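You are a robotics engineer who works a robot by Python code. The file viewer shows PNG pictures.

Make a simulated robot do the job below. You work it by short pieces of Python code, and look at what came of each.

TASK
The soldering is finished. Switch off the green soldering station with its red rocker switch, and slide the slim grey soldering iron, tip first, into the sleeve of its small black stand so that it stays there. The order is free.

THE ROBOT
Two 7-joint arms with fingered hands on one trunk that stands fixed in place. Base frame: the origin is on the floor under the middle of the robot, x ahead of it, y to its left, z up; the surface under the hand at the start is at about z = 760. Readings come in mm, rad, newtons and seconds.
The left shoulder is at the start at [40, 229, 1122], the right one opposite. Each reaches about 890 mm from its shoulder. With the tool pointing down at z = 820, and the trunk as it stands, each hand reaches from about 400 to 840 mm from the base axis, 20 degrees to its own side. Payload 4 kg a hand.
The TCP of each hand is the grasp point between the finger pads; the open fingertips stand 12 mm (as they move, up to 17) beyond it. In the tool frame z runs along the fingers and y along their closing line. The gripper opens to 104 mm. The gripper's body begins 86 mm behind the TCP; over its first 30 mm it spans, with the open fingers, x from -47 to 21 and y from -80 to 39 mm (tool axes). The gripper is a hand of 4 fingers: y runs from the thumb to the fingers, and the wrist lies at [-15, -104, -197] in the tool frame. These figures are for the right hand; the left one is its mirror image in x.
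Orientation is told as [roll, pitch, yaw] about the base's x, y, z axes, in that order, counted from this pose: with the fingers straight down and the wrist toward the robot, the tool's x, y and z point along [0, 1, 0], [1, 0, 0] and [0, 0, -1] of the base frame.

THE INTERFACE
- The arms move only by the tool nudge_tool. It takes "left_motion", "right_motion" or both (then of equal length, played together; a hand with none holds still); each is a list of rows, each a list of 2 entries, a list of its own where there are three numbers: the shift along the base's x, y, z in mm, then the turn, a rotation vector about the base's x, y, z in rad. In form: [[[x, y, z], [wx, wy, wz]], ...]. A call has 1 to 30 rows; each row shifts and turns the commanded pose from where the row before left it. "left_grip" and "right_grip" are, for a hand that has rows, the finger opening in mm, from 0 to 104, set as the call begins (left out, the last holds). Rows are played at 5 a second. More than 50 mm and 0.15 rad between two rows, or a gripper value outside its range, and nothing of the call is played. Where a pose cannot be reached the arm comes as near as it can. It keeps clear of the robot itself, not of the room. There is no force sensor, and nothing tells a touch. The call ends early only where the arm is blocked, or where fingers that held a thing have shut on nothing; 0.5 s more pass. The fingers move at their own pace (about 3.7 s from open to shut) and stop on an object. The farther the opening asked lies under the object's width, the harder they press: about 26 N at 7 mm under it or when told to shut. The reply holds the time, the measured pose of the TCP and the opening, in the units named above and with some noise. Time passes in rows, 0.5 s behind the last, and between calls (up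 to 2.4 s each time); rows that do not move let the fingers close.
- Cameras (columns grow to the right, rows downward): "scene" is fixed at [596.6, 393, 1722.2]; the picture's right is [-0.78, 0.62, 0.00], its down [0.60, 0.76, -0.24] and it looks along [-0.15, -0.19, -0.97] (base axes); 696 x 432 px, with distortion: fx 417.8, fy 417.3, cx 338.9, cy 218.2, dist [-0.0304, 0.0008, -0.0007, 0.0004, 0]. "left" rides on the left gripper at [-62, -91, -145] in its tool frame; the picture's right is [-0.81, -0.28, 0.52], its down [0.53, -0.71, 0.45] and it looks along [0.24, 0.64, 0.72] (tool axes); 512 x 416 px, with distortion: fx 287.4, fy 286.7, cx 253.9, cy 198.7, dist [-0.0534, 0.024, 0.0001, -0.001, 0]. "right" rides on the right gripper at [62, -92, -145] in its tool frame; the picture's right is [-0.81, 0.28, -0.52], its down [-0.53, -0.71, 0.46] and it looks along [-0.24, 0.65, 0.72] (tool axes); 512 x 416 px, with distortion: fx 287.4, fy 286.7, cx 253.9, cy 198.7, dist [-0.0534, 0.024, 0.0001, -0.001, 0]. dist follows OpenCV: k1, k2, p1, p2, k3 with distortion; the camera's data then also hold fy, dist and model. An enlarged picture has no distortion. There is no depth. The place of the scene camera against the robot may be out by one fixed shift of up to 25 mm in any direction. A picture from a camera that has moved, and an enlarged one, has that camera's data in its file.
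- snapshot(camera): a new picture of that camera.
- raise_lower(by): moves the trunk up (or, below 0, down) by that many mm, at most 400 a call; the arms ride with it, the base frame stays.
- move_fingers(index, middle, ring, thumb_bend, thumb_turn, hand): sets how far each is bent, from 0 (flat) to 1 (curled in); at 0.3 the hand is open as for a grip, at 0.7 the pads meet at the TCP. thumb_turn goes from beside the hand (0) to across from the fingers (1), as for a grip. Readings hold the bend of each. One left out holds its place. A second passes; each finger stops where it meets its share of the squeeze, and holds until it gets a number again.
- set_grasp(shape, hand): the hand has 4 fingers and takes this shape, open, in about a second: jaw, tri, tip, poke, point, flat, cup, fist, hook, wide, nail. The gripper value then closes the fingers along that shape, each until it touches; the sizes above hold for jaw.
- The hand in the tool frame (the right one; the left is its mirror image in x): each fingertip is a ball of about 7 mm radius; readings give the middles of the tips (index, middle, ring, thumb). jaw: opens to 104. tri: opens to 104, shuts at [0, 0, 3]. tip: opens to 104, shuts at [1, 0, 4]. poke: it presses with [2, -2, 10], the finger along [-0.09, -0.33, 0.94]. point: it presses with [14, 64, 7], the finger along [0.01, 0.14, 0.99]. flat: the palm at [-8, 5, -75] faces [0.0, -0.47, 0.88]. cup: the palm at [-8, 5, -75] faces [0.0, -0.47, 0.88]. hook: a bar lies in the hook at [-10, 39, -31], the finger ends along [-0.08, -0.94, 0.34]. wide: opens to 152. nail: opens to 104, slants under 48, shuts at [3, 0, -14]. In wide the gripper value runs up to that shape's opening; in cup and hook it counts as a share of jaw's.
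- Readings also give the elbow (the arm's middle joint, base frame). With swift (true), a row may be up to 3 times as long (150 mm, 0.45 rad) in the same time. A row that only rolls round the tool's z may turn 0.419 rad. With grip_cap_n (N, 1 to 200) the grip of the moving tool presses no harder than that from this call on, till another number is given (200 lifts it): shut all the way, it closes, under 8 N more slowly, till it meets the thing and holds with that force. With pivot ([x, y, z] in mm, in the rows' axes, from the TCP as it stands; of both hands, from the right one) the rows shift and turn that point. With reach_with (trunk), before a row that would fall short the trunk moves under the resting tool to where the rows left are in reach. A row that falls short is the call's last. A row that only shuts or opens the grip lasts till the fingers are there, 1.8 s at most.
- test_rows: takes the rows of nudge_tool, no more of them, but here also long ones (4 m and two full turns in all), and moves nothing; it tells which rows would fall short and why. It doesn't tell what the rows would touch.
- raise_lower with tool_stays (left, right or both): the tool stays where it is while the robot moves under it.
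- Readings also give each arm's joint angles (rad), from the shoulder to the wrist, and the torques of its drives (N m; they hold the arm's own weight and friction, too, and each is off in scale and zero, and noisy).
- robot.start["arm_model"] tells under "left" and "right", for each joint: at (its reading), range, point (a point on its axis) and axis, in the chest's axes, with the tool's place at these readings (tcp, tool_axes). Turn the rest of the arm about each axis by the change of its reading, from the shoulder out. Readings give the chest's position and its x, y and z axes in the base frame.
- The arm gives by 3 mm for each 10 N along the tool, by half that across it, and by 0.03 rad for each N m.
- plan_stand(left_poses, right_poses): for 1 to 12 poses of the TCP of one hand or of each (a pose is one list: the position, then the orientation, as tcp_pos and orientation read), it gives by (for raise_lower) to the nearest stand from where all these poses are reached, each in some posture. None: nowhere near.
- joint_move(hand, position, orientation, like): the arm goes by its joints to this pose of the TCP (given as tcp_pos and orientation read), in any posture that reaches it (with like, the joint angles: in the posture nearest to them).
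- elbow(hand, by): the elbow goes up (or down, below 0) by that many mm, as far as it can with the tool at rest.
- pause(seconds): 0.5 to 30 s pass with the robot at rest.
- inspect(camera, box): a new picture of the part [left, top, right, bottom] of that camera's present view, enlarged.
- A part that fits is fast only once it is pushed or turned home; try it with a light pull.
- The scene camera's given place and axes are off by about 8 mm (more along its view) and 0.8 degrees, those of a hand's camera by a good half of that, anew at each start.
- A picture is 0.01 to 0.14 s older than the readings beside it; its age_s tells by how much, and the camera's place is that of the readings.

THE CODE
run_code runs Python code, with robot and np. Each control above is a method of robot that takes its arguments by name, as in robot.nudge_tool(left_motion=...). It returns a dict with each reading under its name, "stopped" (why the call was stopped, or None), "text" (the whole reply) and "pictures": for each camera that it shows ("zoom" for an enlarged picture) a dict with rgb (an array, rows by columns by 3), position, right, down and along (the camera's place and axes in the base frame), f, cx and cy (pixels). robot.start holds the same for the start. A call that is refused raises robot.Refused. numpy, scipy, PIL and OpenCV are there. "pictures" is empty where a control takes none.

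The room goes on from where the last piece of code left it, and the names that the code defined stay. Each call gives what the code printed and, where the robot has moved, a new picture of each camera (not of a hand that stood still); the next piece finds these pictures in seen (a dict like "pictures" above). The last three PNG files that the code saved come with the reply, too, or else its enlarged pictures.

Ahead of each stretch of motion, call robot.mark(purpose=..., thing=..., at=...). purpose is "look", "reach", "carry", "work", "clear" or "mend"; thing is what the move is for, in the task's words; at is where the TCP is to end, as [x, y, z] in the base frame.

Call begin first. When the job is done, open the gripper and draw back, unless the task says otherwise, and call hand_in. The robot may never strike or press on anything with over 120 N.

Request:
begin()

```text
The code runs in /workdir/runs/start0.
clock: 0.0
left_tcp_pos: [415.2, 468.8, 994.2]
left_orientation: [0.001, 0.001, 0.004]
left_gripper_width: 103.4
left_shape: jaw
left_bend: [0.3, 0.3, 0.3, 0.3, 0.97]
left_fingertips: [[-5.1, 58.0, 3.2], [10.5, 60.2, 3.6], [28.0, 59.7, 0.9], [0.2, -58.7, 2.3]]
left_joint angles: [-0.019, 1.131, 0.616, 2.152, 1.225, -1.669, 0.298]
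left_joint torques: [6.37, 12.97, 7.5, 3.83, -0.17, 0.59, -0.02]
left_elbow: [60.3, 549.6, 990.7]
right_tcp_pos: [603.1, 6.7, 1031.3]
right_orientation: [0.0, 0.0, -0.002]
right_gripper_width: 104.0
right_shape: jaw
right_bend: [0.3, 0.3, 0.3, 0.3, 0.97]
right_fingertips: [[6.0, 58.0, 2.5], [-11.0, 58.9, 4.4], [-27.6, 59.1, -0.3], [0.4, -58.7, 2.3]]
right_joint angles: [1.616, 0.274, -1.3, 1.587, -2.161, 1.649, -1.936]
right_joint torques: [26.25, -0.18, 6.02, 0.2, -0.34, -0.44, 0.09]
right_elbow: [380.2, -292.0, 1145.4]
trunk travel left (down, up): [-328.0, 179.0]
chest position: [14.1, -0.0, 1122.1]
chest axes: [[0.9999, -0.0003, -0.0135], [0.0003, 1.0, 0.0], [0.0135, 0.0, 0.9999]]
at 0 s; pictures: scene, right, left
```

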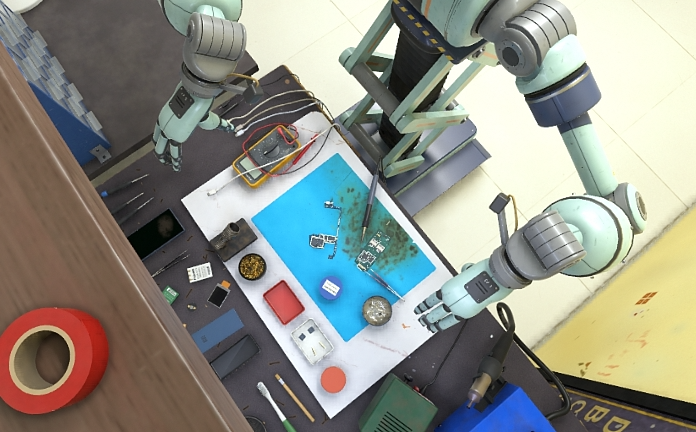

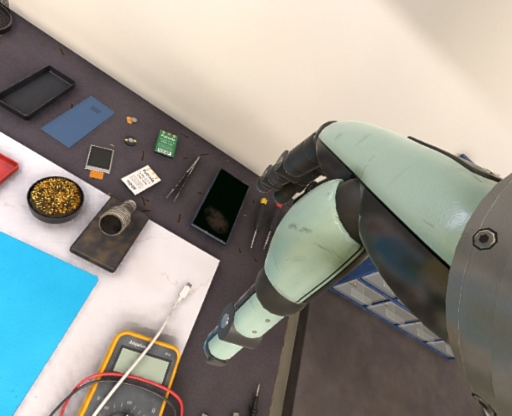

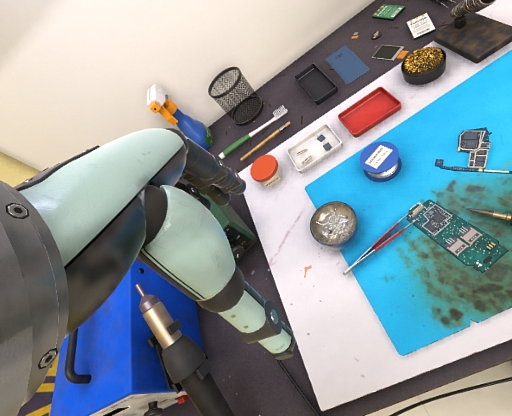

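```python
from PIL import Image
import cv2
S=robot.start
print(S.keys())
for k,p in S['pictures'].items():
    print(k,{a:b for a,b in p.items() if a!='rgb'})
print(S['arm_model'])
def save(p,name):
    Image.fromarray(np.asarray(p['rgb']).astype(np.uint8)).save(name)
Z={}
for n,b in dict(iron=[320,150,420,250],stand=[195,205,275,285],station=[345,352,465,432]).items():
    r=robot.inspect(camera='scene',box=b)
    Z[n]=r['pictures']['zoom']; save(Z[n],n+'.png')
    print({a:b for a,b in Z[n].items() if a!='rgb'},Z[n]['rgb'].shape)
```

```text
dict_keys(['stopped', 'text', 'clock', 'left_tcp_pos', 'left_orientation', 'left_gripper_width', 'left_shape', 'left_bend', 'left_fingertips', 'left_joint angles', 'left_joint torques', 'left_elbow', 'right_tcp_pos', 'right_orientation', 'right_gripper_width', 'right_shape', 'right_bend', 'right_fingertips', 'right_joint angles', 'right_joint torques', 'right_elbow', 'trunk travel left (down, up)', 'chest position', 'chest axes', 'pictures', 'arm_model'])
scene {'position': array([ 596.6,  393. , 1722.2]), 'right': array([-0.7822,  0.623 ,  0.    ]), 'down': array([ 0.6049,  0.7596, -0.2391]), 'along': array([-0.1489, -0.187 , -0.971 ]), 'f': 417.8, 'cx': 338.9, 'cy': 218.2, 'fy': 417.3, 'dist': array([-0.0304,  0.0008, -0.0007,  0.0004,  0.    ]), 'model': 'radial', 'age_s': 0.072}
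right {'position': array([ 510.3,   68.1, 1176.5]), 'right': array([ 0.2747, -0.811 ,  0.5166]), 'down': array([-0.714 , -0.5319, -0.4553]), 'along': array([ 0.6439, -0.2437, -0.7252]), 'f': 287.4, 'cx': 253.9, 'cy': 198.7, 'fy': 286.7, 'dist': array([-0.0534,  0.024 ,  0.0001, -0.001 ,  0.    ]), 'model': 'radial', 'age_s': 0.036}
left {'position': array([ 323.5,  407.8, 1139.1]), 'right': array([-0.2742, -0.8094, -0.5193]), 'down': array([-0.7159,  0.5324, -0.4519]), 'along': array([ 0.6421,  0.2478, -0.7255]), 'f': 287.4, 'cx': 253.9, 'cy': 198.7, 'fy': 286.7, 'dist': array([-0.0534,  0.024 ,  0.0001, -0.001 ,  0.    ]), 'model': 'radial', 'age_s': 0.034}
{'left': {'at': [-0.01902, 1.13115, 0.6161, 2.15164, 1.22452, -1.66853, 0.2981], 'range': [[-1.15192, 2.96706], [-0.40143, 2.56563], [-2.56563, 2.56563], [0.03491, 2.51327], [-2.86234, 2.86234], [-2.00713, 2.00713], [-3.00197, 3.00197]], 'point': [[24.8, 157.9, 0.7], [24.8, 228.9, 0.7], [24.6, 322.4, -43.3], [48.9, 548.1, -130.2], [131.8, 545.8, -65.0], [279.0, 483.4, 78.1], [313.1, 483.7, 35.0]], 'axis': [[0.0, -1.0, 0.0], [1.0, 0.0, -0.0056], [0.0024, -0.9049, 0.4256], [0.5738, -0.3473, -0.7417], [-0.686, 0.2909, -0.6669], [-0.2261, -0.9564, -0.1846], [-0.6213, -0.0044, 0.7836]], 'slides': [False, False, False, False, False, False, False], 'tcp': [388.3, 469.3, -116.6], 'tool_axes': [[-0.0043, 1.0, 0.0022], [0.9997, 0.0042, 0.0246], [0.0246, 0.0023, -0.9997]]}, 'right': {'at': [1.616, 0.27384, -1.29975, 1.58616, -2.16037, 1.64864, -1.93487], 'range': [[-1.15192, 2.96706], [-0.40143, 2.56563], [-2.56563, 2.56563], [0.03491, 2.51327], [-2.86234, 2.86234], [-2.00713, 2.00713], [-3.00197, 3.00197]], 'point': [[24.8, -158.0, 0.7], [24.8, -228.9, 0.7], [124.2, -256.9, 6.5], [363.4, -293.9, 28.7], [415.9, -207.6, 59.0], [465.2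, -7.8, 119.4], [499.5, -7.8, 76.4]], 'axis': [[0.0, -1.0, 0.0], [0.0587, 0.0, -0.9983], [0.9611, -0.2704, 0.0565], [-0.1288, -0.2577, 0.9576], [0.2296, 0.9316, 0.2816], [-0.7303, 0.3562, -0.583], [0.6236, -0.0009, -0.7817]], 'slides': [False, False, False, False, False, False, False], 'tcp': [575.0, 7.0, -74.9], 'tool_axes': [[0.0007, 1.0, -0.0006], [0.9996, -0.0006, 0.0276], [0.0276, -0.0007, -0.9996]]}}
{'position': array([ 596.6,  393. , 1722.2]), 'right': array([-0.7822,  0.623 ,  0.    ]), 'down': array([ 0.6049,  0.7596, -0.2391]), 'along': array([-0.1489, -0.187 , -0.971 ]), 'f': 1808.8, 'cx': 213.1, 'cy': 296.0, 'age_s': 0.072} (434, 696, 3)
{'position': array([ 596.6,  393. , 1722.2]), 'right': array([-0.7822,  0.623 ,  0.    ]), 'down': array([ 0.6049,  0.7596, -0.2391]), 'along': array([-0.1489, -0.187 , -0.971 ]), 'f': 2252.9, 'cx': 910.4, 'cy': 71.3, 'age_s': 0.072} (434, 696, 3)
{'position': array([ 596.6,  393. , 1722.2]), 'right': array([-0.7822,  0.623 ,  0.    ]), 'down': array([ 0.6049,  0.7596, -0.2391]), 'along': array([-0.1489, -0.187 , -0.971 ]), 'f': 2208.7, 'cx': -5.4, 'cy': -711.0, 'age_s': 0.072} (434, 696, 3)
at 0 s; pictures: iron.png, stand.png, station.png
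```

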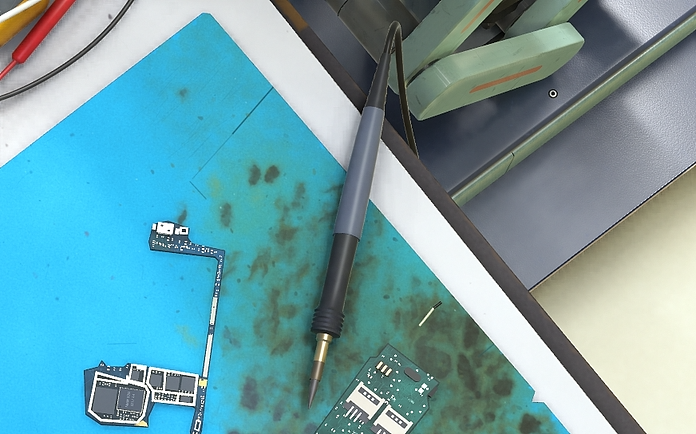

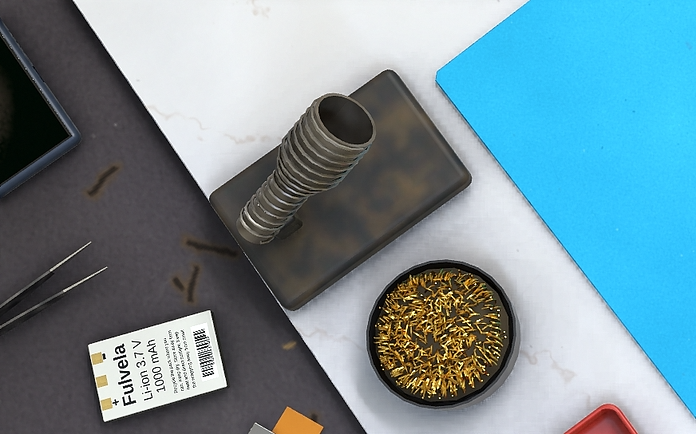

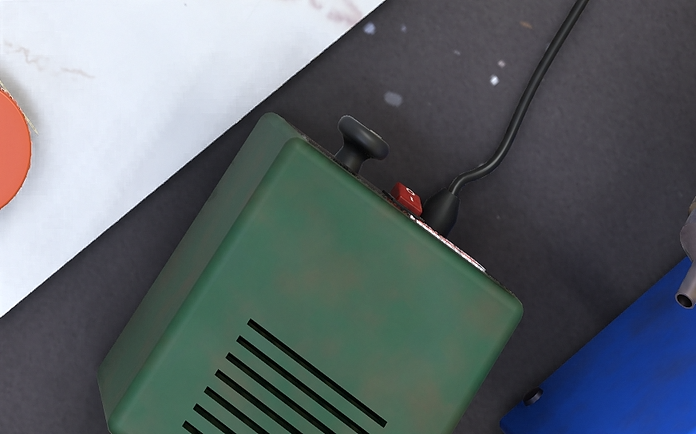

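```python
def zoom(cam,b,n):
    r=robot.inspect(camera=cam,box=b)
    Z[n]=r['pictures']['zoom']; save(Z[n],n+'.png'); return Z[n]
zoom('right',[60,185,160,285],'r_stand')
zoom('left',[190,180,290,280],'l_station')
zoom('left',[412,0,512,80],'l_stand')
```

```text
at 0 s; pictures: r_stand.png, l_station.png, l_stand.png
```

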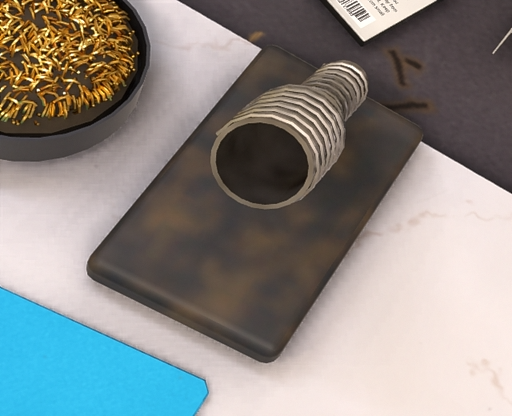

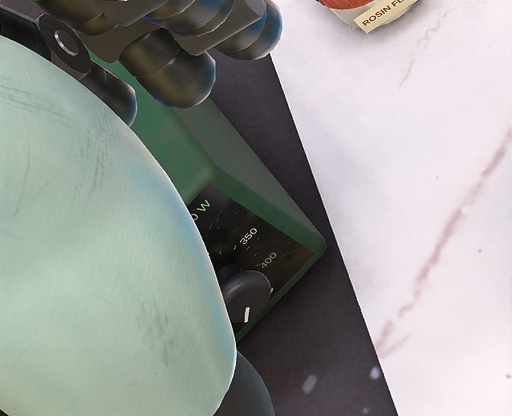

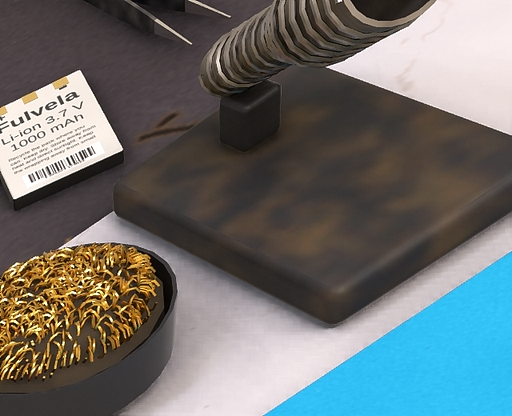

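```python
zoom('scene',[300,100,560,432],'wide1')
zoom('scene',[370,270,560,432],'wide2')
zoom('scene',[170,60,460,260],'wide3')
```

```text
at 0 s; pictures: wide1.png, wide2.png, wide3.png
```

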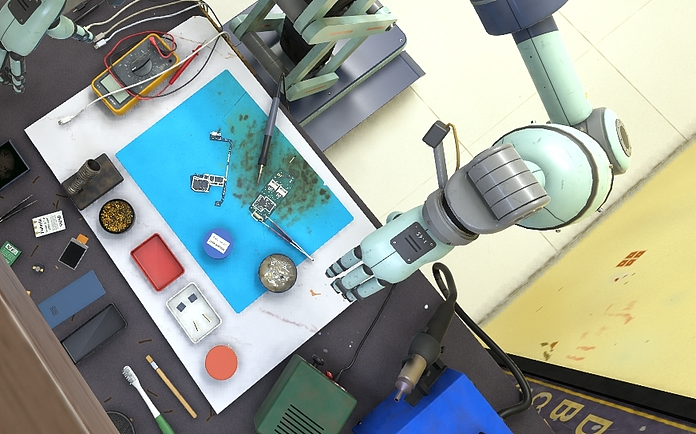

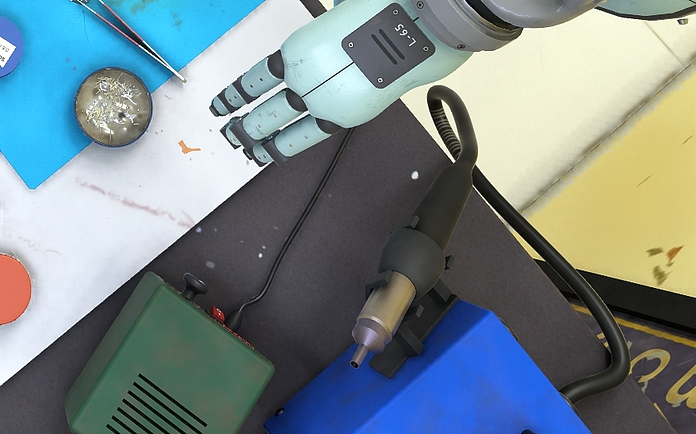

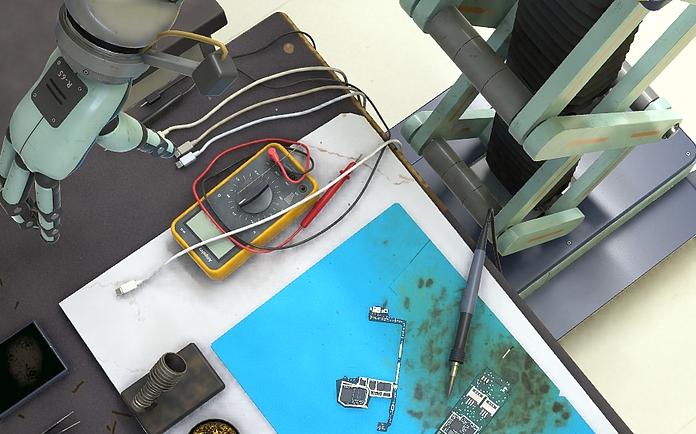

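```python
np.set_printoptions(precision=3,suppress=True,linewidth=150)
from scipy.spatial.transform import Rotation as Rot
def camR(p):
    R=np.array([p['right'],p['down'],p['along']],float).T
    u,s,v=np.linalg.svd(R); return u@v
def ray(p,uv):
    f=p['f']; fy=p.get('fy',f)
    if 'dist' in p and p['dist'] is not None:
        K=np.array([[f,0,p['cx']],[0,fy,p['cy']],[0,0,1]])
        x,y=cv2.undistortPoints(np.array([[uv]],float),K,np.array(p['dist'],float))[0,0]
    else:
        x,y=(uv[0]-p['cx'])/f,(uv[1]-p['cy'])/fy
    d=camR(p)@np.array([x,y,1]); return np.array(p['position'],float),d/np.linalg.norm(d)
def onz(p,uv,z):
    o,d=ray(p,uv); return o+d*(z-o[2])/d[2]
def proj(p,X):
    X=np.atleast_2d(np.array(X,float)); c=(X-p['position'])@camR(p)
    f=p['f']; fy=p.get('fy',f)
    K=np.array([[f,0,p['cx']],[0,fy,p['cy']],[0,0,1]])
    d=np.array(p['dist'],float) if 'dist' in p and p['dist'] is not None else np.zeros(5)
    return cv2.projectPoints(c,np.zeros(3),np.zeros(3),K,d)[0][:,0]
def tri(obs):
    A=np.zeros((3,3));b=np.zeros(3);rs=[]
    for p,uv in obs:
        o,d=ray(p,uv);M=np.eye(3)-np.outer(d,d);A+=M;b+=M@o;rs.append((o,M))
    X=np.linalg.solve(A,b); return X,[round(float(np.linalg.norm(M@(X-o))),1) for o,M in rs]
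P=S['pictures']
print('mat corner',tri([(Z['stand'],(436,77)),(Z['r_stand'],(208,388))]))
print('mouth',tri([(Z['stand'],(346,120)),(Z['r_stand'],(262,163))]))
print('standcorner',tri([(Z['stand'],(470,181)),(Z['r_stand'],(88,268)),(Z['l_stand'],(332,295))]))
print('mat far-left corner',tri([(P['scene'],(346,341)),(P['left'],(305,187))]))
print('mat near-left corner',tri([(P['scene'],(436,269)),(P['left'],(402,355))]))
print('iron tip',tri([(Z['iron'],(309,405)),(P['left'],(469,210))]))
print('white corner',tri([(Z['wide3'],(59,304)),(P['right'],(220,260))]))
for n,uv in dict(tip=(309,405),collar=(326,333),g0=(347,235),g1=(374,108),end=(387,55)).items():
    print(n,onz(Z['iron'],uv,770))
print('switch',onz(Z['station'],(407,196),800), 'knob',onz(Z['station'],(364,137),800))
print('top corners',onz(Z['station'],(292,137),850),onz(Z['station'],(524,303),850),onz(Z['station'],(268,112),760))
print('station bottom',tri([(Z['station'],(268,112)),(Z['l_station'],(326,246))]))
print('knob',tri([(Z['station'],(366,134)),(Z['l_station'],(247,296))]))
zoom('left',[432,170,512,250],'l_tip')
zoom('scene',[395,370,435,400],'sw')
```

```text
mat corner (array([612.912,  85.622, 776.729]), [0.7, 0.7])
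mouth (array([649.139, 103.684, 855.322]), [1.1, 1.1])
standcorner (array([630.803, 135.895, 776.745]), [4.7, 3.6, 7.6])
mat far-left corner (array([611.233, 441.153, 769.808]), [4.4, 4.4])
mat near-left corner (array([352.088, 441.705, 771.873]), [0.5, 0.5])
iron tip (array([450.221, 292.496, 776.468]), [3.6, 3.6])
white corner (array([714.19 , -49.865, 786.179]), [2.4, 2.4])
tip [447.839 288.436 770.   ]
collar [415.72  263.629 770.   ]
g0 [371.899 228.348 770.   ]
g1 [313.417 181.115 770.   ]
end [287.634 161.509 770.   ]
switch [556.425 601.06  800.   ] knob [555.376 574.18  800.   ]
top corners [578.538 547.691 850.   ] [549.219 643.998 850.   ] [578.124 550.141 760.   ]
station bottom (array([577.152, 552.571, 765.024]), [3.4, 3.4])
knob (array([553.136, 576.038, 799.435]), [2.2, 2.2])
at 0 s; pictures: l_tip.png, sw.png
```

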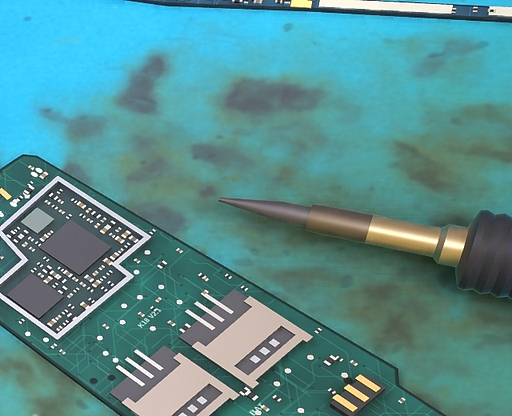

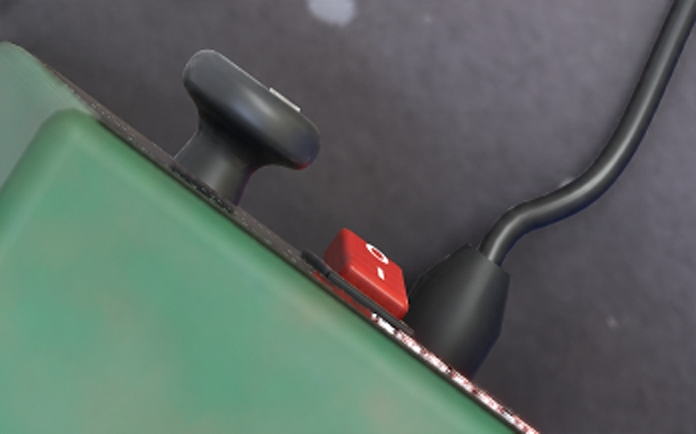

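```python
import time
def tiles(cam,box,nx,ny):
    out=[]
    xs=np.linspace(box[0],box[2],nx+1); ys=np.linspace(box[1],box[3],ny+1)
    for i in range(nx):
        for j in range(ny):
            out.append(robot.inspect(camera=cam,box=[int(xs[i]),int(ys[j]),int(xs[i+1]),int(ys[j+1])])['pictures']['zoom'])
    return out
t0=time.time()
T={}
T['scene0']=tiles('scene',[130,100,570,432],4,5)
T['left0']=tiles('left',[128,0,512,416],3,4)
T['right0']=tiles('right',[0,52,256,416],2,4)
print(time.time()-t0)
X0,X1,Y0,Y1,RES=250,850,-100,750,0.5
def ortho(ts,z):
    xs=np.arange(X1,X0,-RES); ys=np.arange(Y1,Y0,-RES)
    G=np.stack([*np.meshgrid(xs,ys,indexing='ij'),np.full((len(xs),len(ys)),z)],-1)
    out=np.zeros(G.shape,np.uint8)
    for p in ts:
        c=(G-p['position'])@camR(p)
        u=(p['f']*c[...,0]/c[...,2]+p['cx']).astype(np.float32); v=(p['f']*c[...,1]/c[...,2]+p['cy']).astype(np.float32)
        h,w=p['rgb'].shape[:2]
        m=(u>=0)&(u<=w-1)&(v>=0)&(v<=h-1)&(c[...,2]>0)
        im=cv2.remap(np.asarray(p['rgb'],np.uint8),u,v,cv2.INTER_LINEAR)
        out[m]=im[m]
    return out
O={k:ortho(v,765) for k,v in T.items()}
for k in O: Image.fromarray(O[k]).save('o_'+k+'.png')
```

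```text
31.459004163742065
at 0 s; pictures: o_scene0.png, o_left0.png, o_right0.png
```

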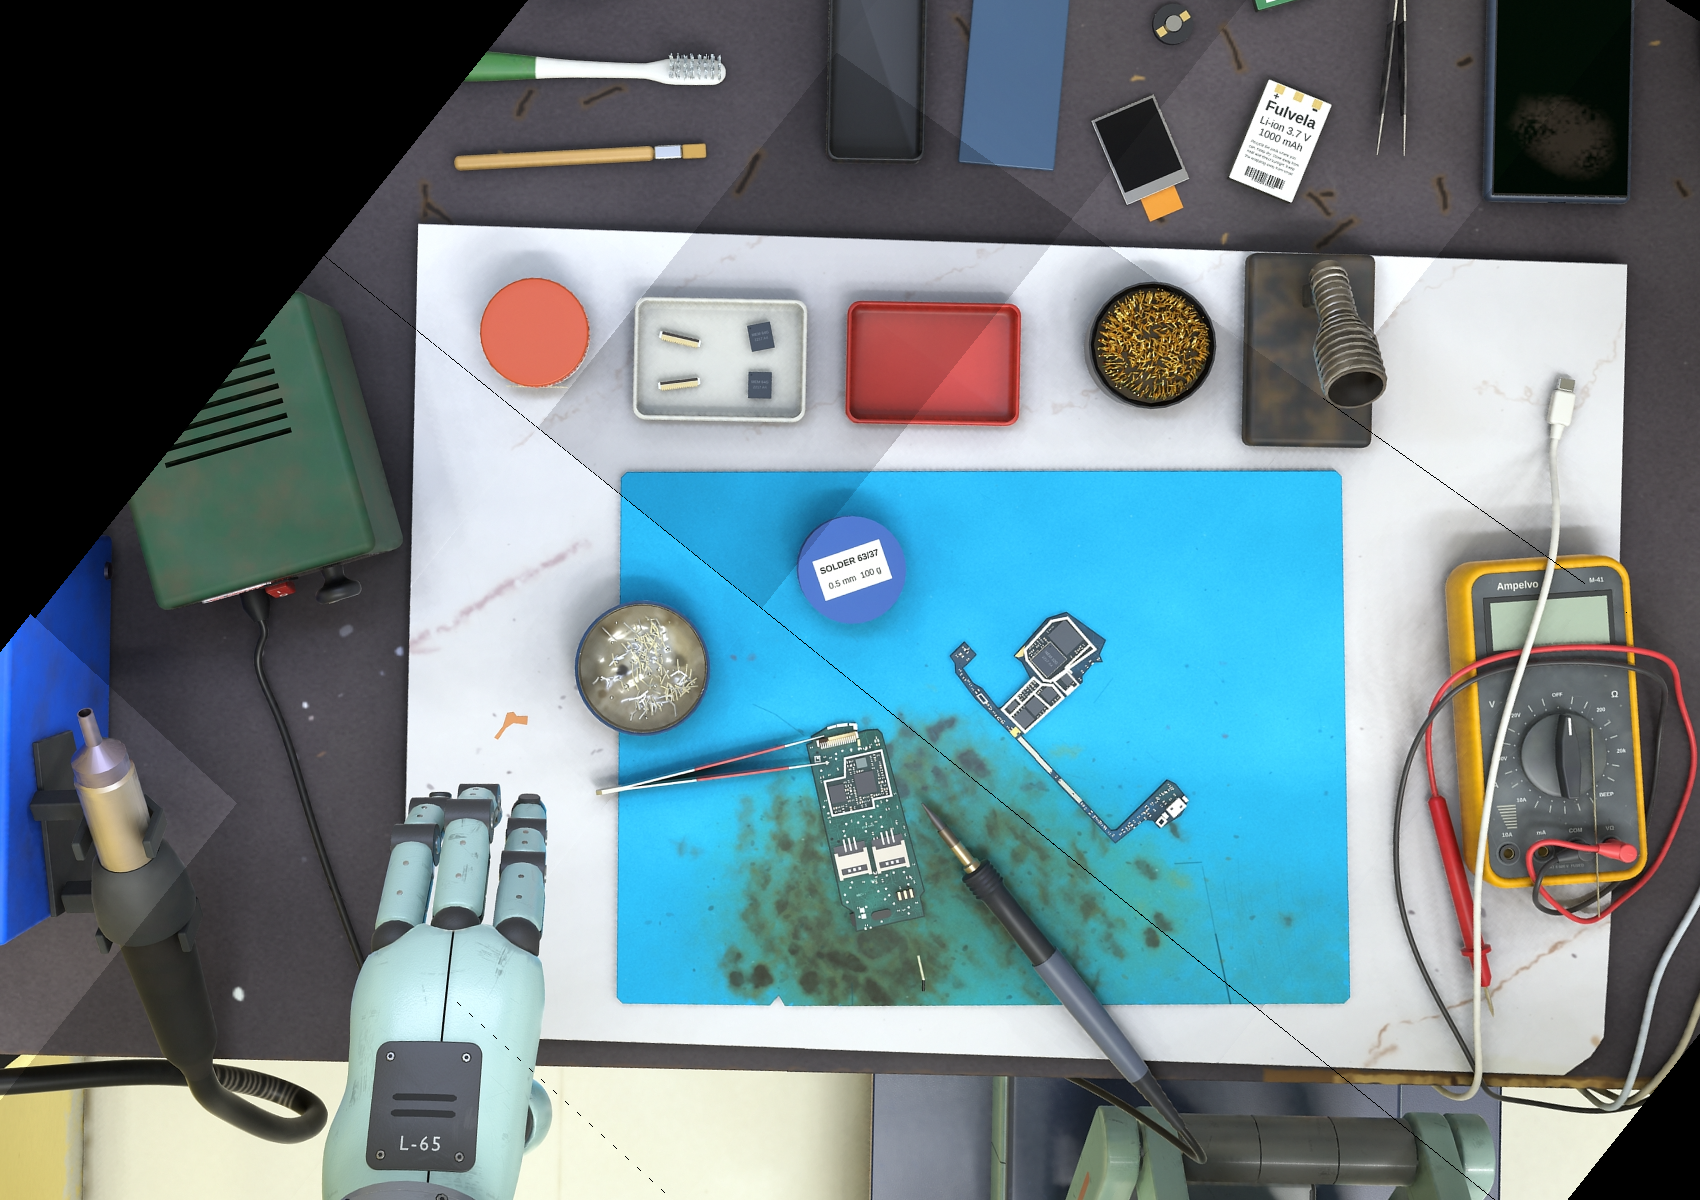

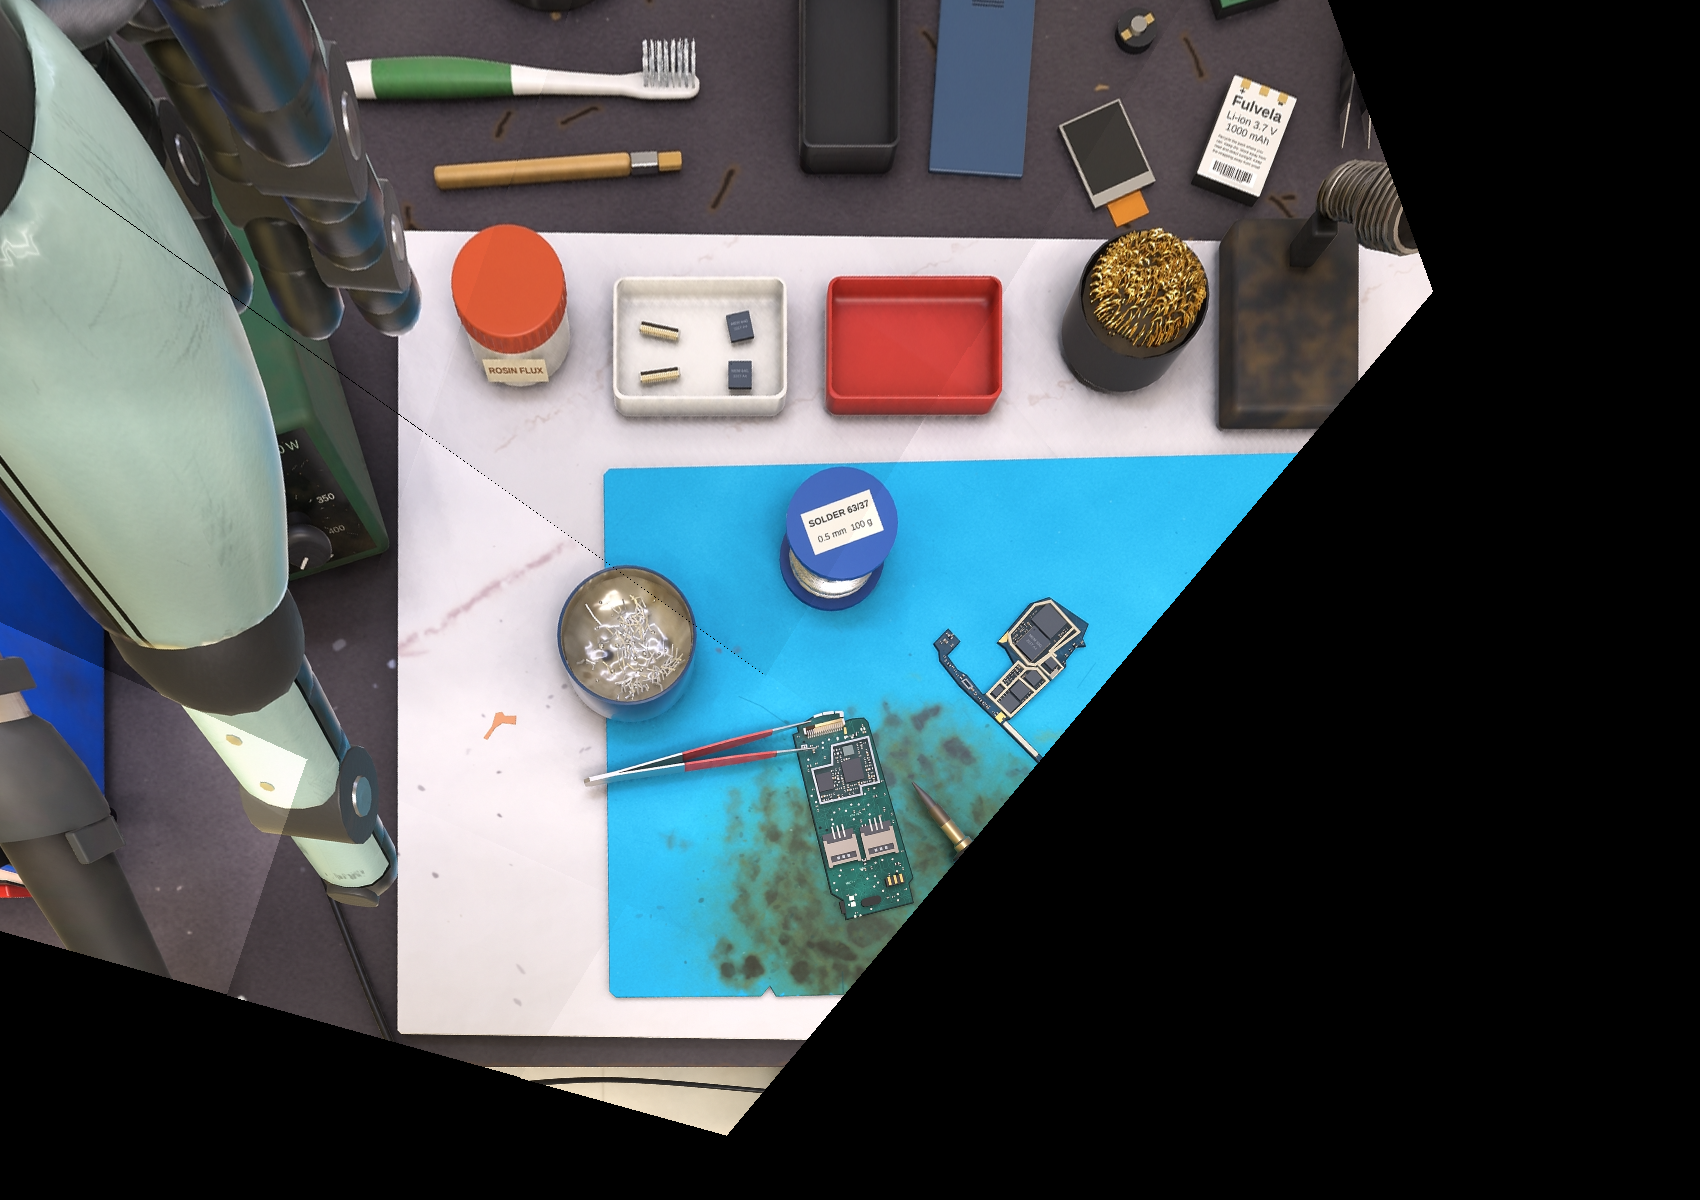

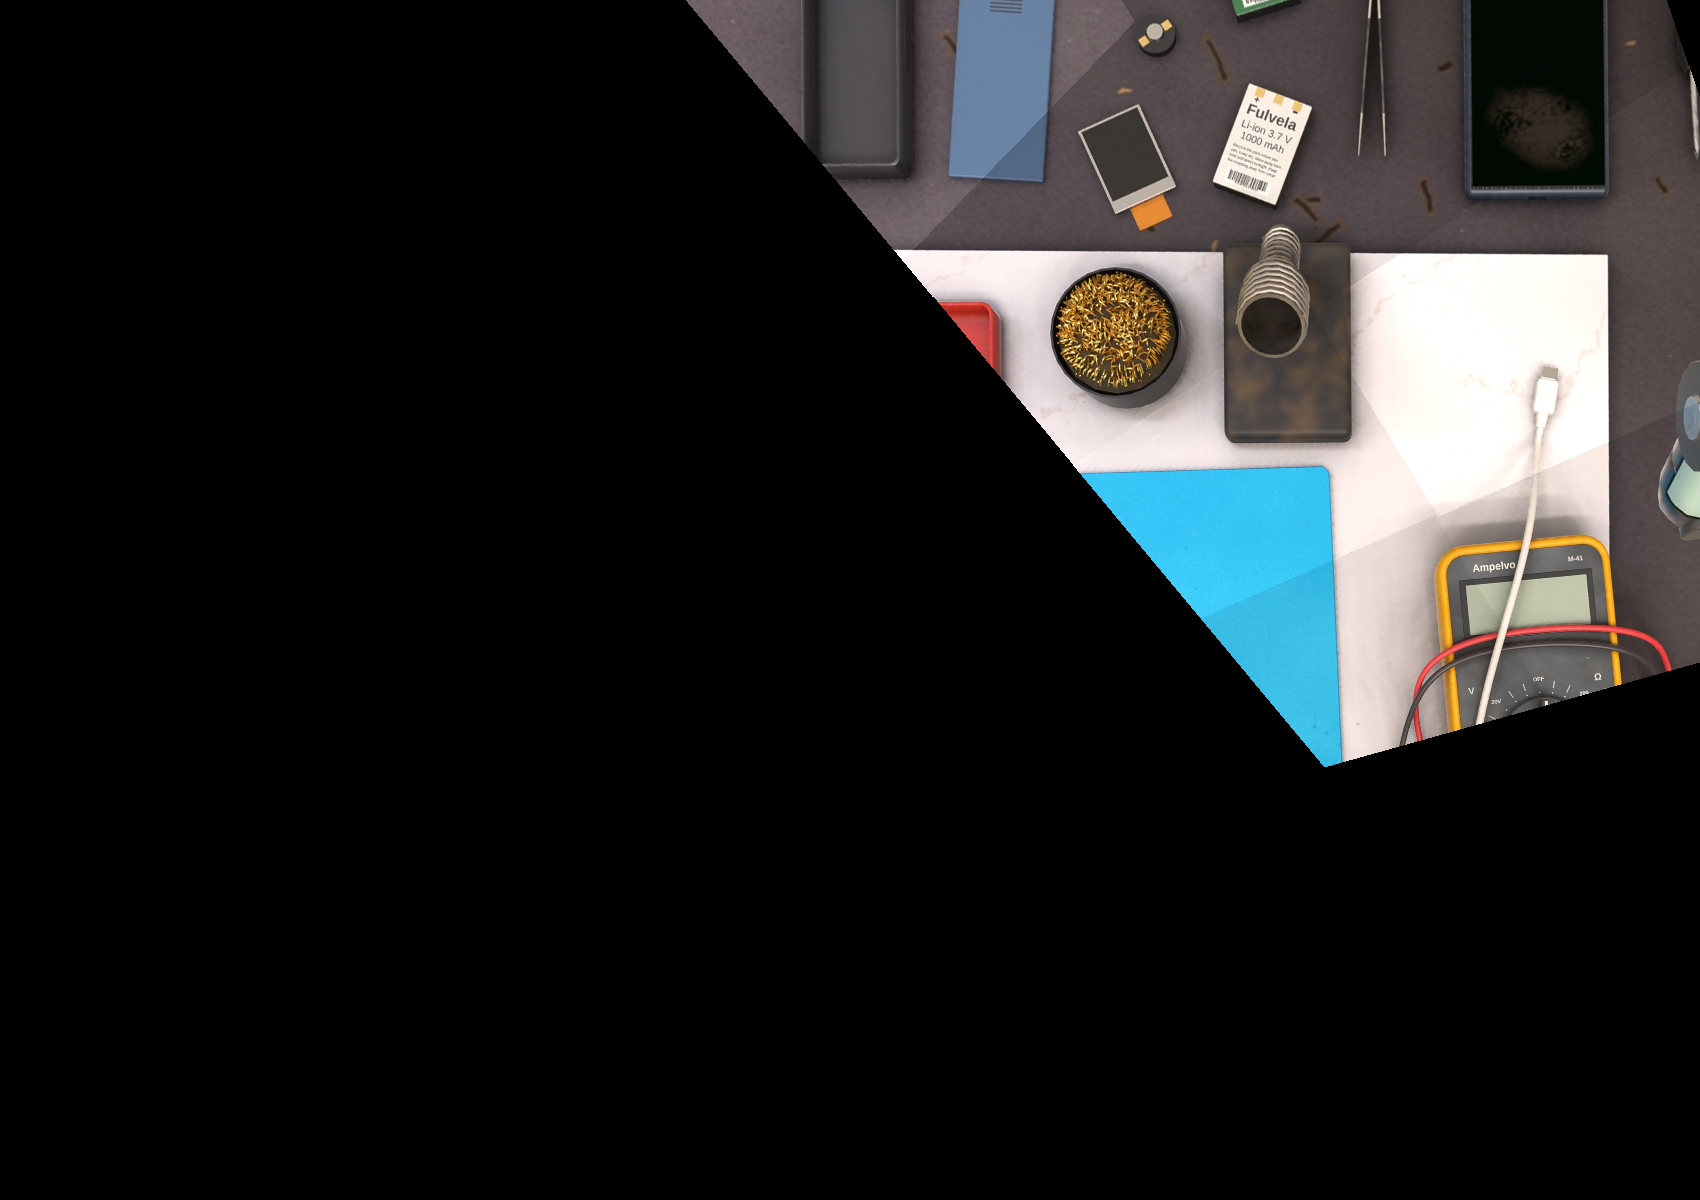

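```python
from scipy.optimize import least_squares
for k in T: print(k,np.std([p['position'] for p in T[k]],0),np.std([p['along'] for p in T[k]],0))
V={}
def addview(k,cam):
    ts=T[k]
    pos=np.mean([p['position'] for p in ts],0); R=Rot.from_matrix([camR(p) for p in ts]).mean().as_matrix()
    for p in ts:
        p['position']=pos; p['right'],p['down'],p['along']=R.T
    V[k]=dict(cam=cam,pos=pos,R=R)
    O[k]=ortho(ts,765)
    g=cv2.createCLAHE(2.0,(12,12)).apply(cv2.cvtColor(O[k],cv2.COLOR_RGB2GRAY))
    m=cv2.erode((O[k].sum(-1)>0).astype(np.uint8),np.ones((9,9)))
    kp,de=cv2.SIFT_create(contrastThreshold=0.02).detectAndCompute(cv2.GaussianBlur(g,(0,0),0.8),m)
    V[k]['kp']=np.array([q.pt for q in kp]);V[k]['de']=de
def o2w(uv): 
    uv=np.atleast_2d(uv); return np.c_[X1-RES*uv[:,1],Y1-RES*uv[:,0],np.full(len(uv),765.)]
def o2c(k,uv):
    c=(o2w(uv)-V[k]['pos'])@V[k]['R']; return c/np.linalg.norm(c,axis=1)[:,None]
M={}
def match(a,b):
    ms=cv2.BFMatcher().knnMatch(V[a]['de'],V[b]['de'],k=2)
    g=[(m.queryIdx,m.trainIdx) for m,n in ms if m.distance<0.72*n.distance]
    A=V[a]['kp'][[i for i,j in g]];B=V[b]['kp'][[j for i,j in g]]
    ok=np.linalg.norm(A-B,axis=1)<90
    A,B=A[ok],B[ok]
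    _,ix=np.unique(np.round(A),axis=0,return_index=True);A,B=A[ix],B[ix]
    if len(A)>=8: M[(a,b)]=(o2c(a,A),o2c(b,B),A,B)
    return len(A)
for k,c in [('scene0','scene'),('left0','left'),('right0','right')]: addview(k,c)
print(match('scene0','left0'),match('scene0','right0'),match('left0','right0'))
CAMS=['scene','left','right']
def vpose(k,x):
    i=CAMS.index(V[k]['cam']); d=x[6*i:6*i+6]
    return V[k]['pos']+V[k]['R']@d[:3], V[k]['R']@Rot.from_rotvec(d[3:]/1000).as_matrix()
def tri2(a,b,x):
    ca,cb=M[(a,b)][:2]; oa,Ra=vpose(a,x); ob,Rb=vpose(b,x)
    da=ca@Ra.T; db=cb@Rb.T; n=np.cross(da,db); nn=np.linalg.norm(n,axis=1)
    gap=(n@(ob-oa))/nn
    ta=np.sum(np.cross(ob-oa,db)*n,1)/nn**2; tb=np.sum(np.cross(ob-oa,da)*n,1)/nn**2
    return (oa+da*ta[:,None]+ob+db*tb[:,None])/2,gap
sig=np.array([13,13,16,10,10,10, 3,3,4,5,5,5, 3,3,4,5,5,5.])
def res(x):
    r=[x/sig]
    for a,b in M:
        g=tri2(a,b,x)[1]/0.4; r.append(np.sign(g)*np.sqrt(np.log1p(g*g)))
    return np.concatenate(r)
def res0(x):
    return np.concatenate([x/sig]+[tri2(a,b,x)[1] for a,b in M])
x=least_squares(res0,np.zeros(18),loss='soft_l1').x
x=least_squares(res,x).x
print(x.reshape(3,6))
im=O['scene0'].copy()
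for a,b in M:
    Xs,g=tri2(a,b,x); print(a,b,np.median(abs(g)),(abs(g)<0.6).sum())
    if a=='scene0':
        done=[]
        for Xp,gg,uv in zip(Xs,g,M[(a,b)][2]):
            if abs(gg)<0.5 and all(np.linalg.norm(uv-d)>28 for d in done):
                done.append(uv);cv2.putText(im,'%.0f'%(Xp[2]-700),(int(uv[0]),int(uv[1])),0,0.55,(255,0,0) if b=='left0' else (255,0,255),2)
Image.fromarray(im).save('z.png')
```

```text
scene0 [0. 0. 0.] [0. 0. 0.]
left0 [0. 0. 0.] [0. 0. 0.]
right0 [0. 0. 0.] [0. 0. 0.]
567 305 149
[[ -1.603   3.747   6.948  -0.045   1.111 -20.301]
 [  3.196  -2.012  -4.956  -1.455   0.758   0.767]
 [ -3.699  -2.604   0.641  -1.366   7.009   5.694]]
scene0 left0 0.07228095152770757 539
scene0 right0 0.07877148841285186 266
left0 right0 0.07505935234044483 139
at 0 s; pictures: z.png
```

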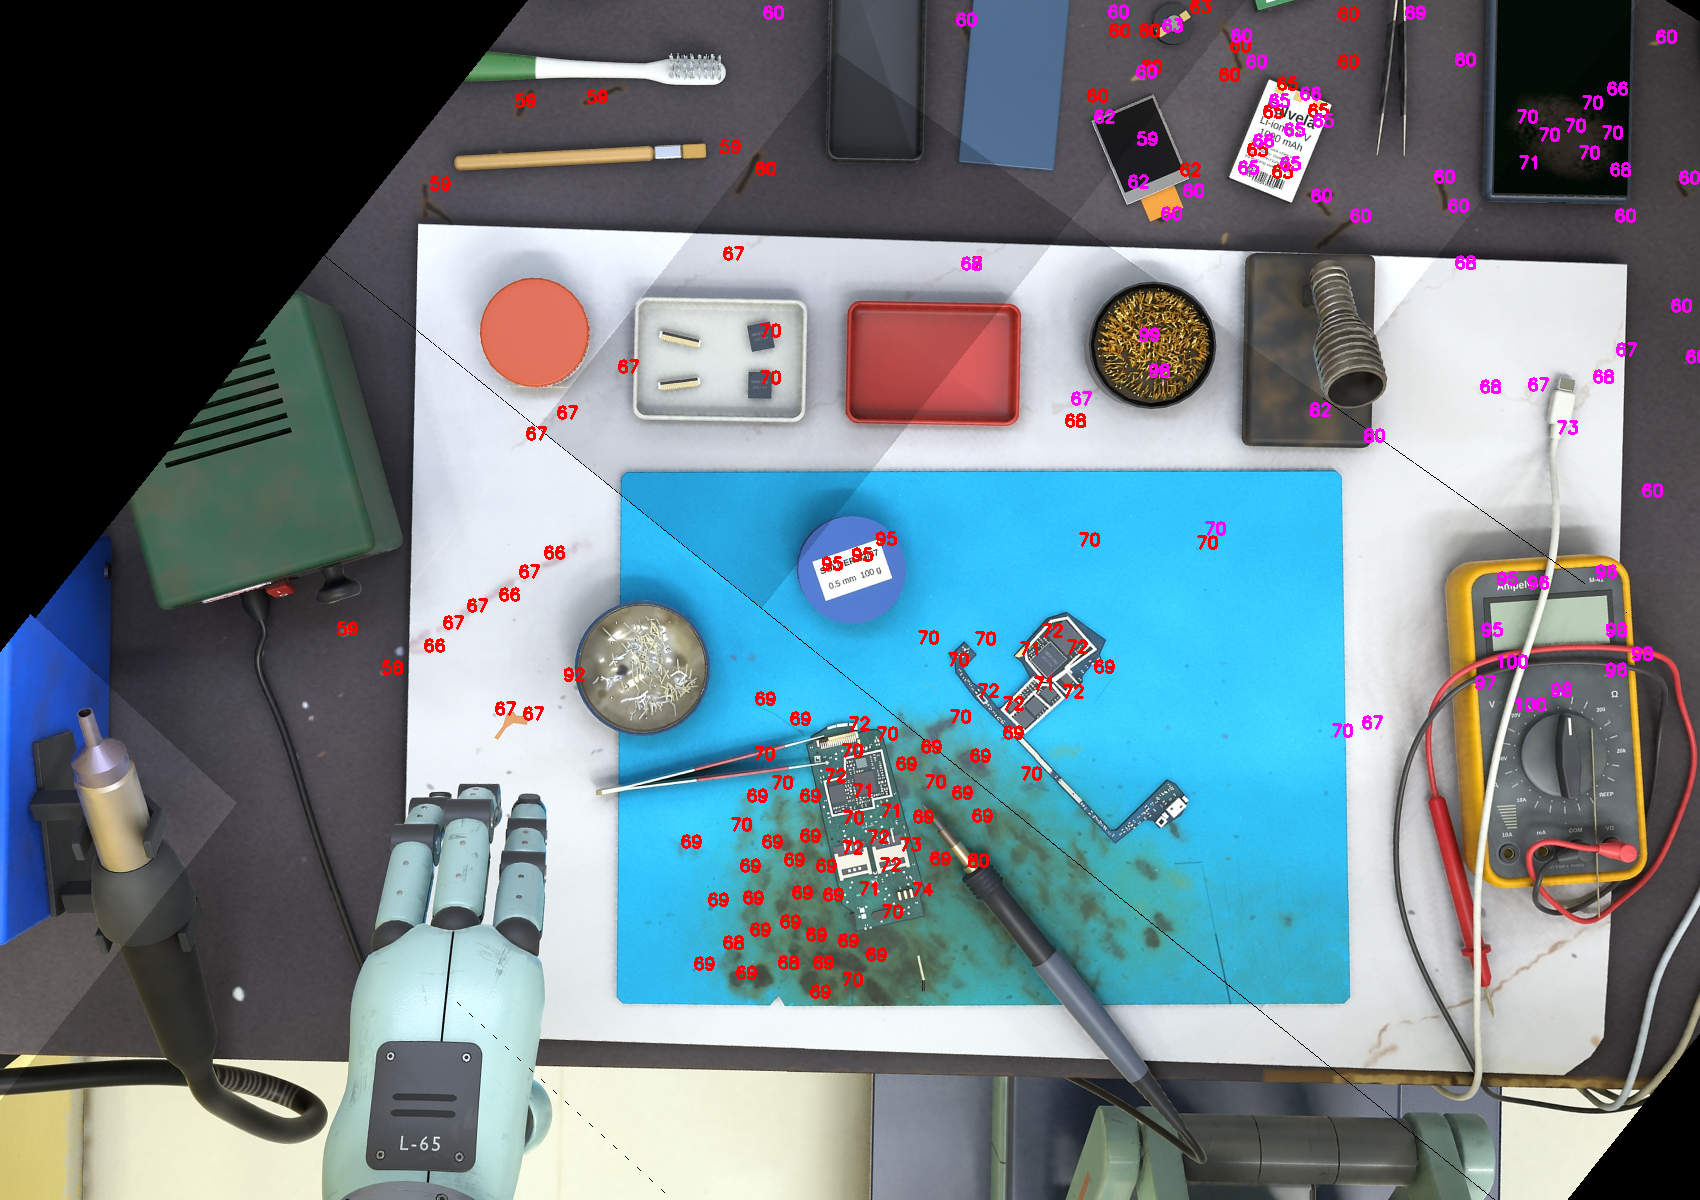

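```python
XC=x.copy()
def fix(p,cam):
    i=CAMS.index(cam); d=XC[6*i:6*i+6]; R=camR(p); q=dict(p)
    q['position']=p['position']+R@d[:3]; q['right'],q['down'],q['along']=(R@Rot.from_rotvec(d[3:]/1000).as_matrix()).T
    return q
sc=lambda n:fix(Z[n],'scene'); lf=lambda n:fix(Z[n],'left'); rt=lambda n:fix(Z[n],'right')
print('mouth',tri([(sc('stand'),(346,120)),(rt('r_stand'),(262,163))]))
print('sleeve end',tri([(sc('stand'),(256,227)),(rt('r_stand'),(341,85)),(lf('l_stand'),(220,72))]))
print('tip',tri([(sc('iron'),(309,405)),(lf('l_tip'),(220,200))]))
print('brass',tri([(sc('iron'),(319,361)),(lf('l_tip'),(370,230))]))
for n,uv in dict(tip=(309,405),collar=(326,333),g0=(347,235),g1=(374,108),end=(387,55)).items():
    print(n,onz(sc('iron'),uv,778))
print('station bottom',tri([(sc('station'),(268,112)),(lf('l_station'),(326,246))]))
print('knob mark',tri([(sc('sw'),(285,99)),(lf('l_station'),(247,315))]))
for z in (780,800,820): print('switch',onz(sc('sw'),(372,247),z))
print('top corners',onz(sc('station'),(292,137),850),onz(sc('station'),(524,303),850))
zoom('left',[110,270,256,416],'l_gun')
zoom('scene',[440,290,560,420],'s_gun')
zoom('scene',[345,165,400,240],'iron2')
```

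```text
mouth (array([654.168, 107.833, 847.015]), [0.2, 0.2])
sleeve end (array([711.818, 108.286, 801.015]), [0.6, 0.8, 1.4])
tip (array([450.975, 292.258, 779.733]), [0.8, 0.8])
brass (array([431.674, 276.069, 778.016]), [0.1, 0.1])
tip [450.395 291.295 778.   ]
collar [419.265 266.271 778.   ]
g0 [376.815 230.713 778.   ]
g1 [320.157 183.104 778.   ]
end [295.15 163.31 778.  ]
station bottom (array([573.492, 551.43 , 767.007]), [0.1, 0.1])
knob mark (array([545.855, 578.491, 796.47 ]), [0.1, 0.1])
switch [547.826 605.67  780.   ]
switch [548.923 601.13  800.   ]
switch [550.02  596.591 820.   ]
top corners [574.167 549.814 850.   ] [543.199 644.911 850.   ]
at 0 s; pictures: l_gun.png, s_gun.png, iron2.png
```

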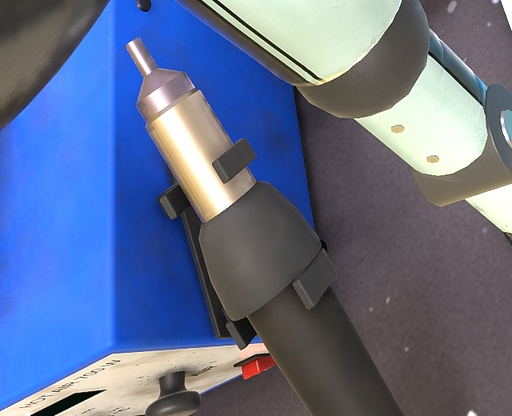

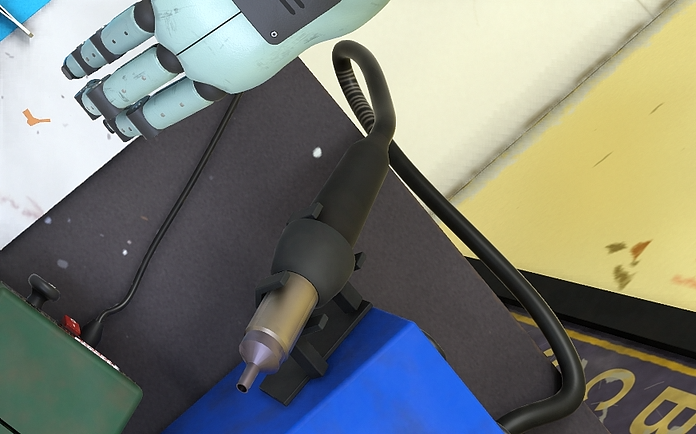

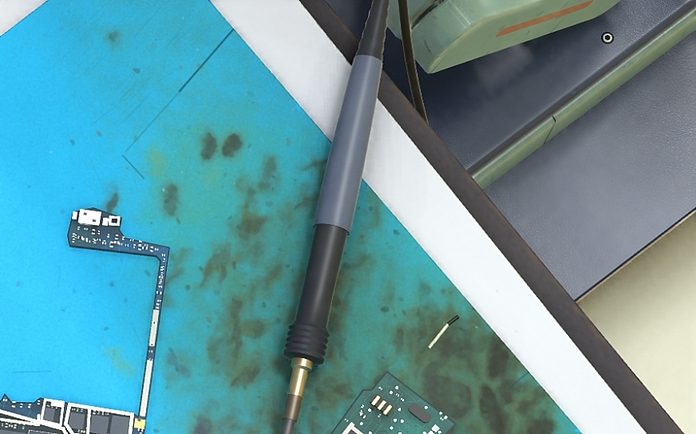

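```python
n1=tri([(sc('s_gun'),(243,388)),(lf('l_gun'),(134,44))]);print('nozzle',n1)
n2=tri([(sc('s_gun'),(322,245)),(lf('l_gun'),(268,278))]);print('bulb',n2)
a=(n2[0]-n1[0]);a/=np.linalg.norm(a);print(a)
for t in (130,160,190,220): print(t,n1[0]+a*t,proj(sc('s_gun'),n1[0]+a*t))
R0=np.array([[0,1,0],[1,0,0],[0,0,-1.]]).T
def ori2R(o): return Rot.from_euler('xyz',o).as_matrix()@R0
def R2ori(R): return Rot.from_matrix(R@R0.T).as_euler('xyz')
def rowto(p0,Ra,p1,Rb): return [list(map(float,np.array(p1)-p0)),list(map(float,Rot.from_matrix(Rb@Ra.T).as_rotvec()))]
pL=np.array(S['left_tcp_pos']);RL=ori2R(S['left_orientation'])
d=np.radians
Rs=ori2R([0,d(5),d(15)]); ps=np.array([540,598,797])-Rs@np.array([-20,106,-22])
Rg=ori2R([0,0,d(-50)]); pg=np.array([365,221,783.])
print(ps)
r=robot.test_rows(left_motion=[rowto(pL,RL,ps,Rs),rowto(ps,Rs,pg+[0,0,90],Rg),rowto(pg+[0,0,90],Rg,pg,Rg)]);print(r['text'])
ax=np.array([57.65,0.45,-46]);ax/=np.linalg.norm(ax);mouth=np.array([654.2,107.8,847])
for roll in (0,20,40,60):
    y=np.array([0,-1,0.]);z=np.cross(ax,y);z/=np.linalg.norm(z);y=np.cross(z,ax)
    Ri=Rot.from_rotvec(-ax*d(roll)).as_matrix()@np.c_[ax,y,z]
    p1=mouth-ax*135;p2=mouth-ax*45
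    print(roll,'wrist',p2+Ri@[15,-104,-197],'cam',p2+Ri@[-62,-91,-145])
    r=robot.test_rows(left_motion=[rowto(pL,RL,pg+[0,0,90],Rg),rowto(pg+[0,0,90],Rg,p1,Ri),rowto(p1,Ri,p2,Ri)]);print(r['text'])
```

```text
nozzle (array([504.124, 657.434, 917.967]), [0.2, 0.2])
bulb (array([407.852, 645.248, 863.607]), [0.1, 0.1])
[-0.866 -0.11  -0.489]
130 [391.605 643.192 854.434] [[333.78  223.236]]
160 [365.639 639.905 839.772] [[352.303 189.764]]
190 [339.672 636.618 825.111] [[370.017 157.756]]
220 [313.706 633.331 810.449] [[386.973 127.117]]
[430.973 589.492 784.322]
every row is in reach
left fingertips at the last pose, as now bent (base frame): [[396.0, 174.0, 781.0], [409.0, 184.0, 780.0], [423.0, 194.0, 784.0], [325.0, 267.0, 782.0]]
0 wrist [ 753.124  211.615 1020.094] cam [ 660.567  198.145 1027.422]
left hand would fall short: row 3 (row 3: joint 6 at its end (1 is at the shoulder); short by 63.0 mm and 0.0 rad; no clear posture reaches the last pose from here; with reach_with the robot looks for a place from which the rows are in reach)
left fingertips at the last pose, as now bent (base frame): [[611.0, 51.0, 877.0], [623.0, 50.0, 865.0], [639.0, 49.0, 858.0], [615.0, 168.0, 874.0]]
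20 wrist [723.237 272.72  983.236] cam [635.49  242.25  996.426]
left hand would fall short: row 3 (row 3: the arm is stretched; short by 36.0 mm and 0.0 rad; no clear posture reaches the last pose from here; it does with the tool turned by [0.122, -0.489, 0.14] rad about the base axes; with reach_with the robot looks for a place from which the rows are in reach)
left fingertips at the last pose, as now bent (base frame): [[623.0, 53.0, 892.0], [636.0, 52.0, 881.0], [652.0, 52.0, 874.0], [603.0, 163.0, 859.0]]
40 wrist [682.196 313.911 932.203] cam [602.583 270.058 955.457]
left hand would fall short: row 3 (row 3: the arm is stretched; short by 10.0 mm and 0.0 rad; the last pose is in reach with the trunk moved by -50.0 mm; with reach_with the robot looks for a place from which the rows are in reach)
left fingertips at the last pose, as now bent (base frame): [[634.0, 62.0, 907.0], [647.0, 61.0, 896.0], [663.0, 63.0, 888.0], [592.0, 153.0, 845.0]]
60 wrist [634.949 330.22  873.15 ] cam [565.813 278.218 909.455]
every row is in reach
left fingertips at the last pose, as now bent (base frame): [[643.0, 77.0, 917.0], [656.0, 76.0, 907.0], [671.0, 79.0, 899.0], [584.0, 136.0, 835.0]]
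at 0 s; pictures: scene
```

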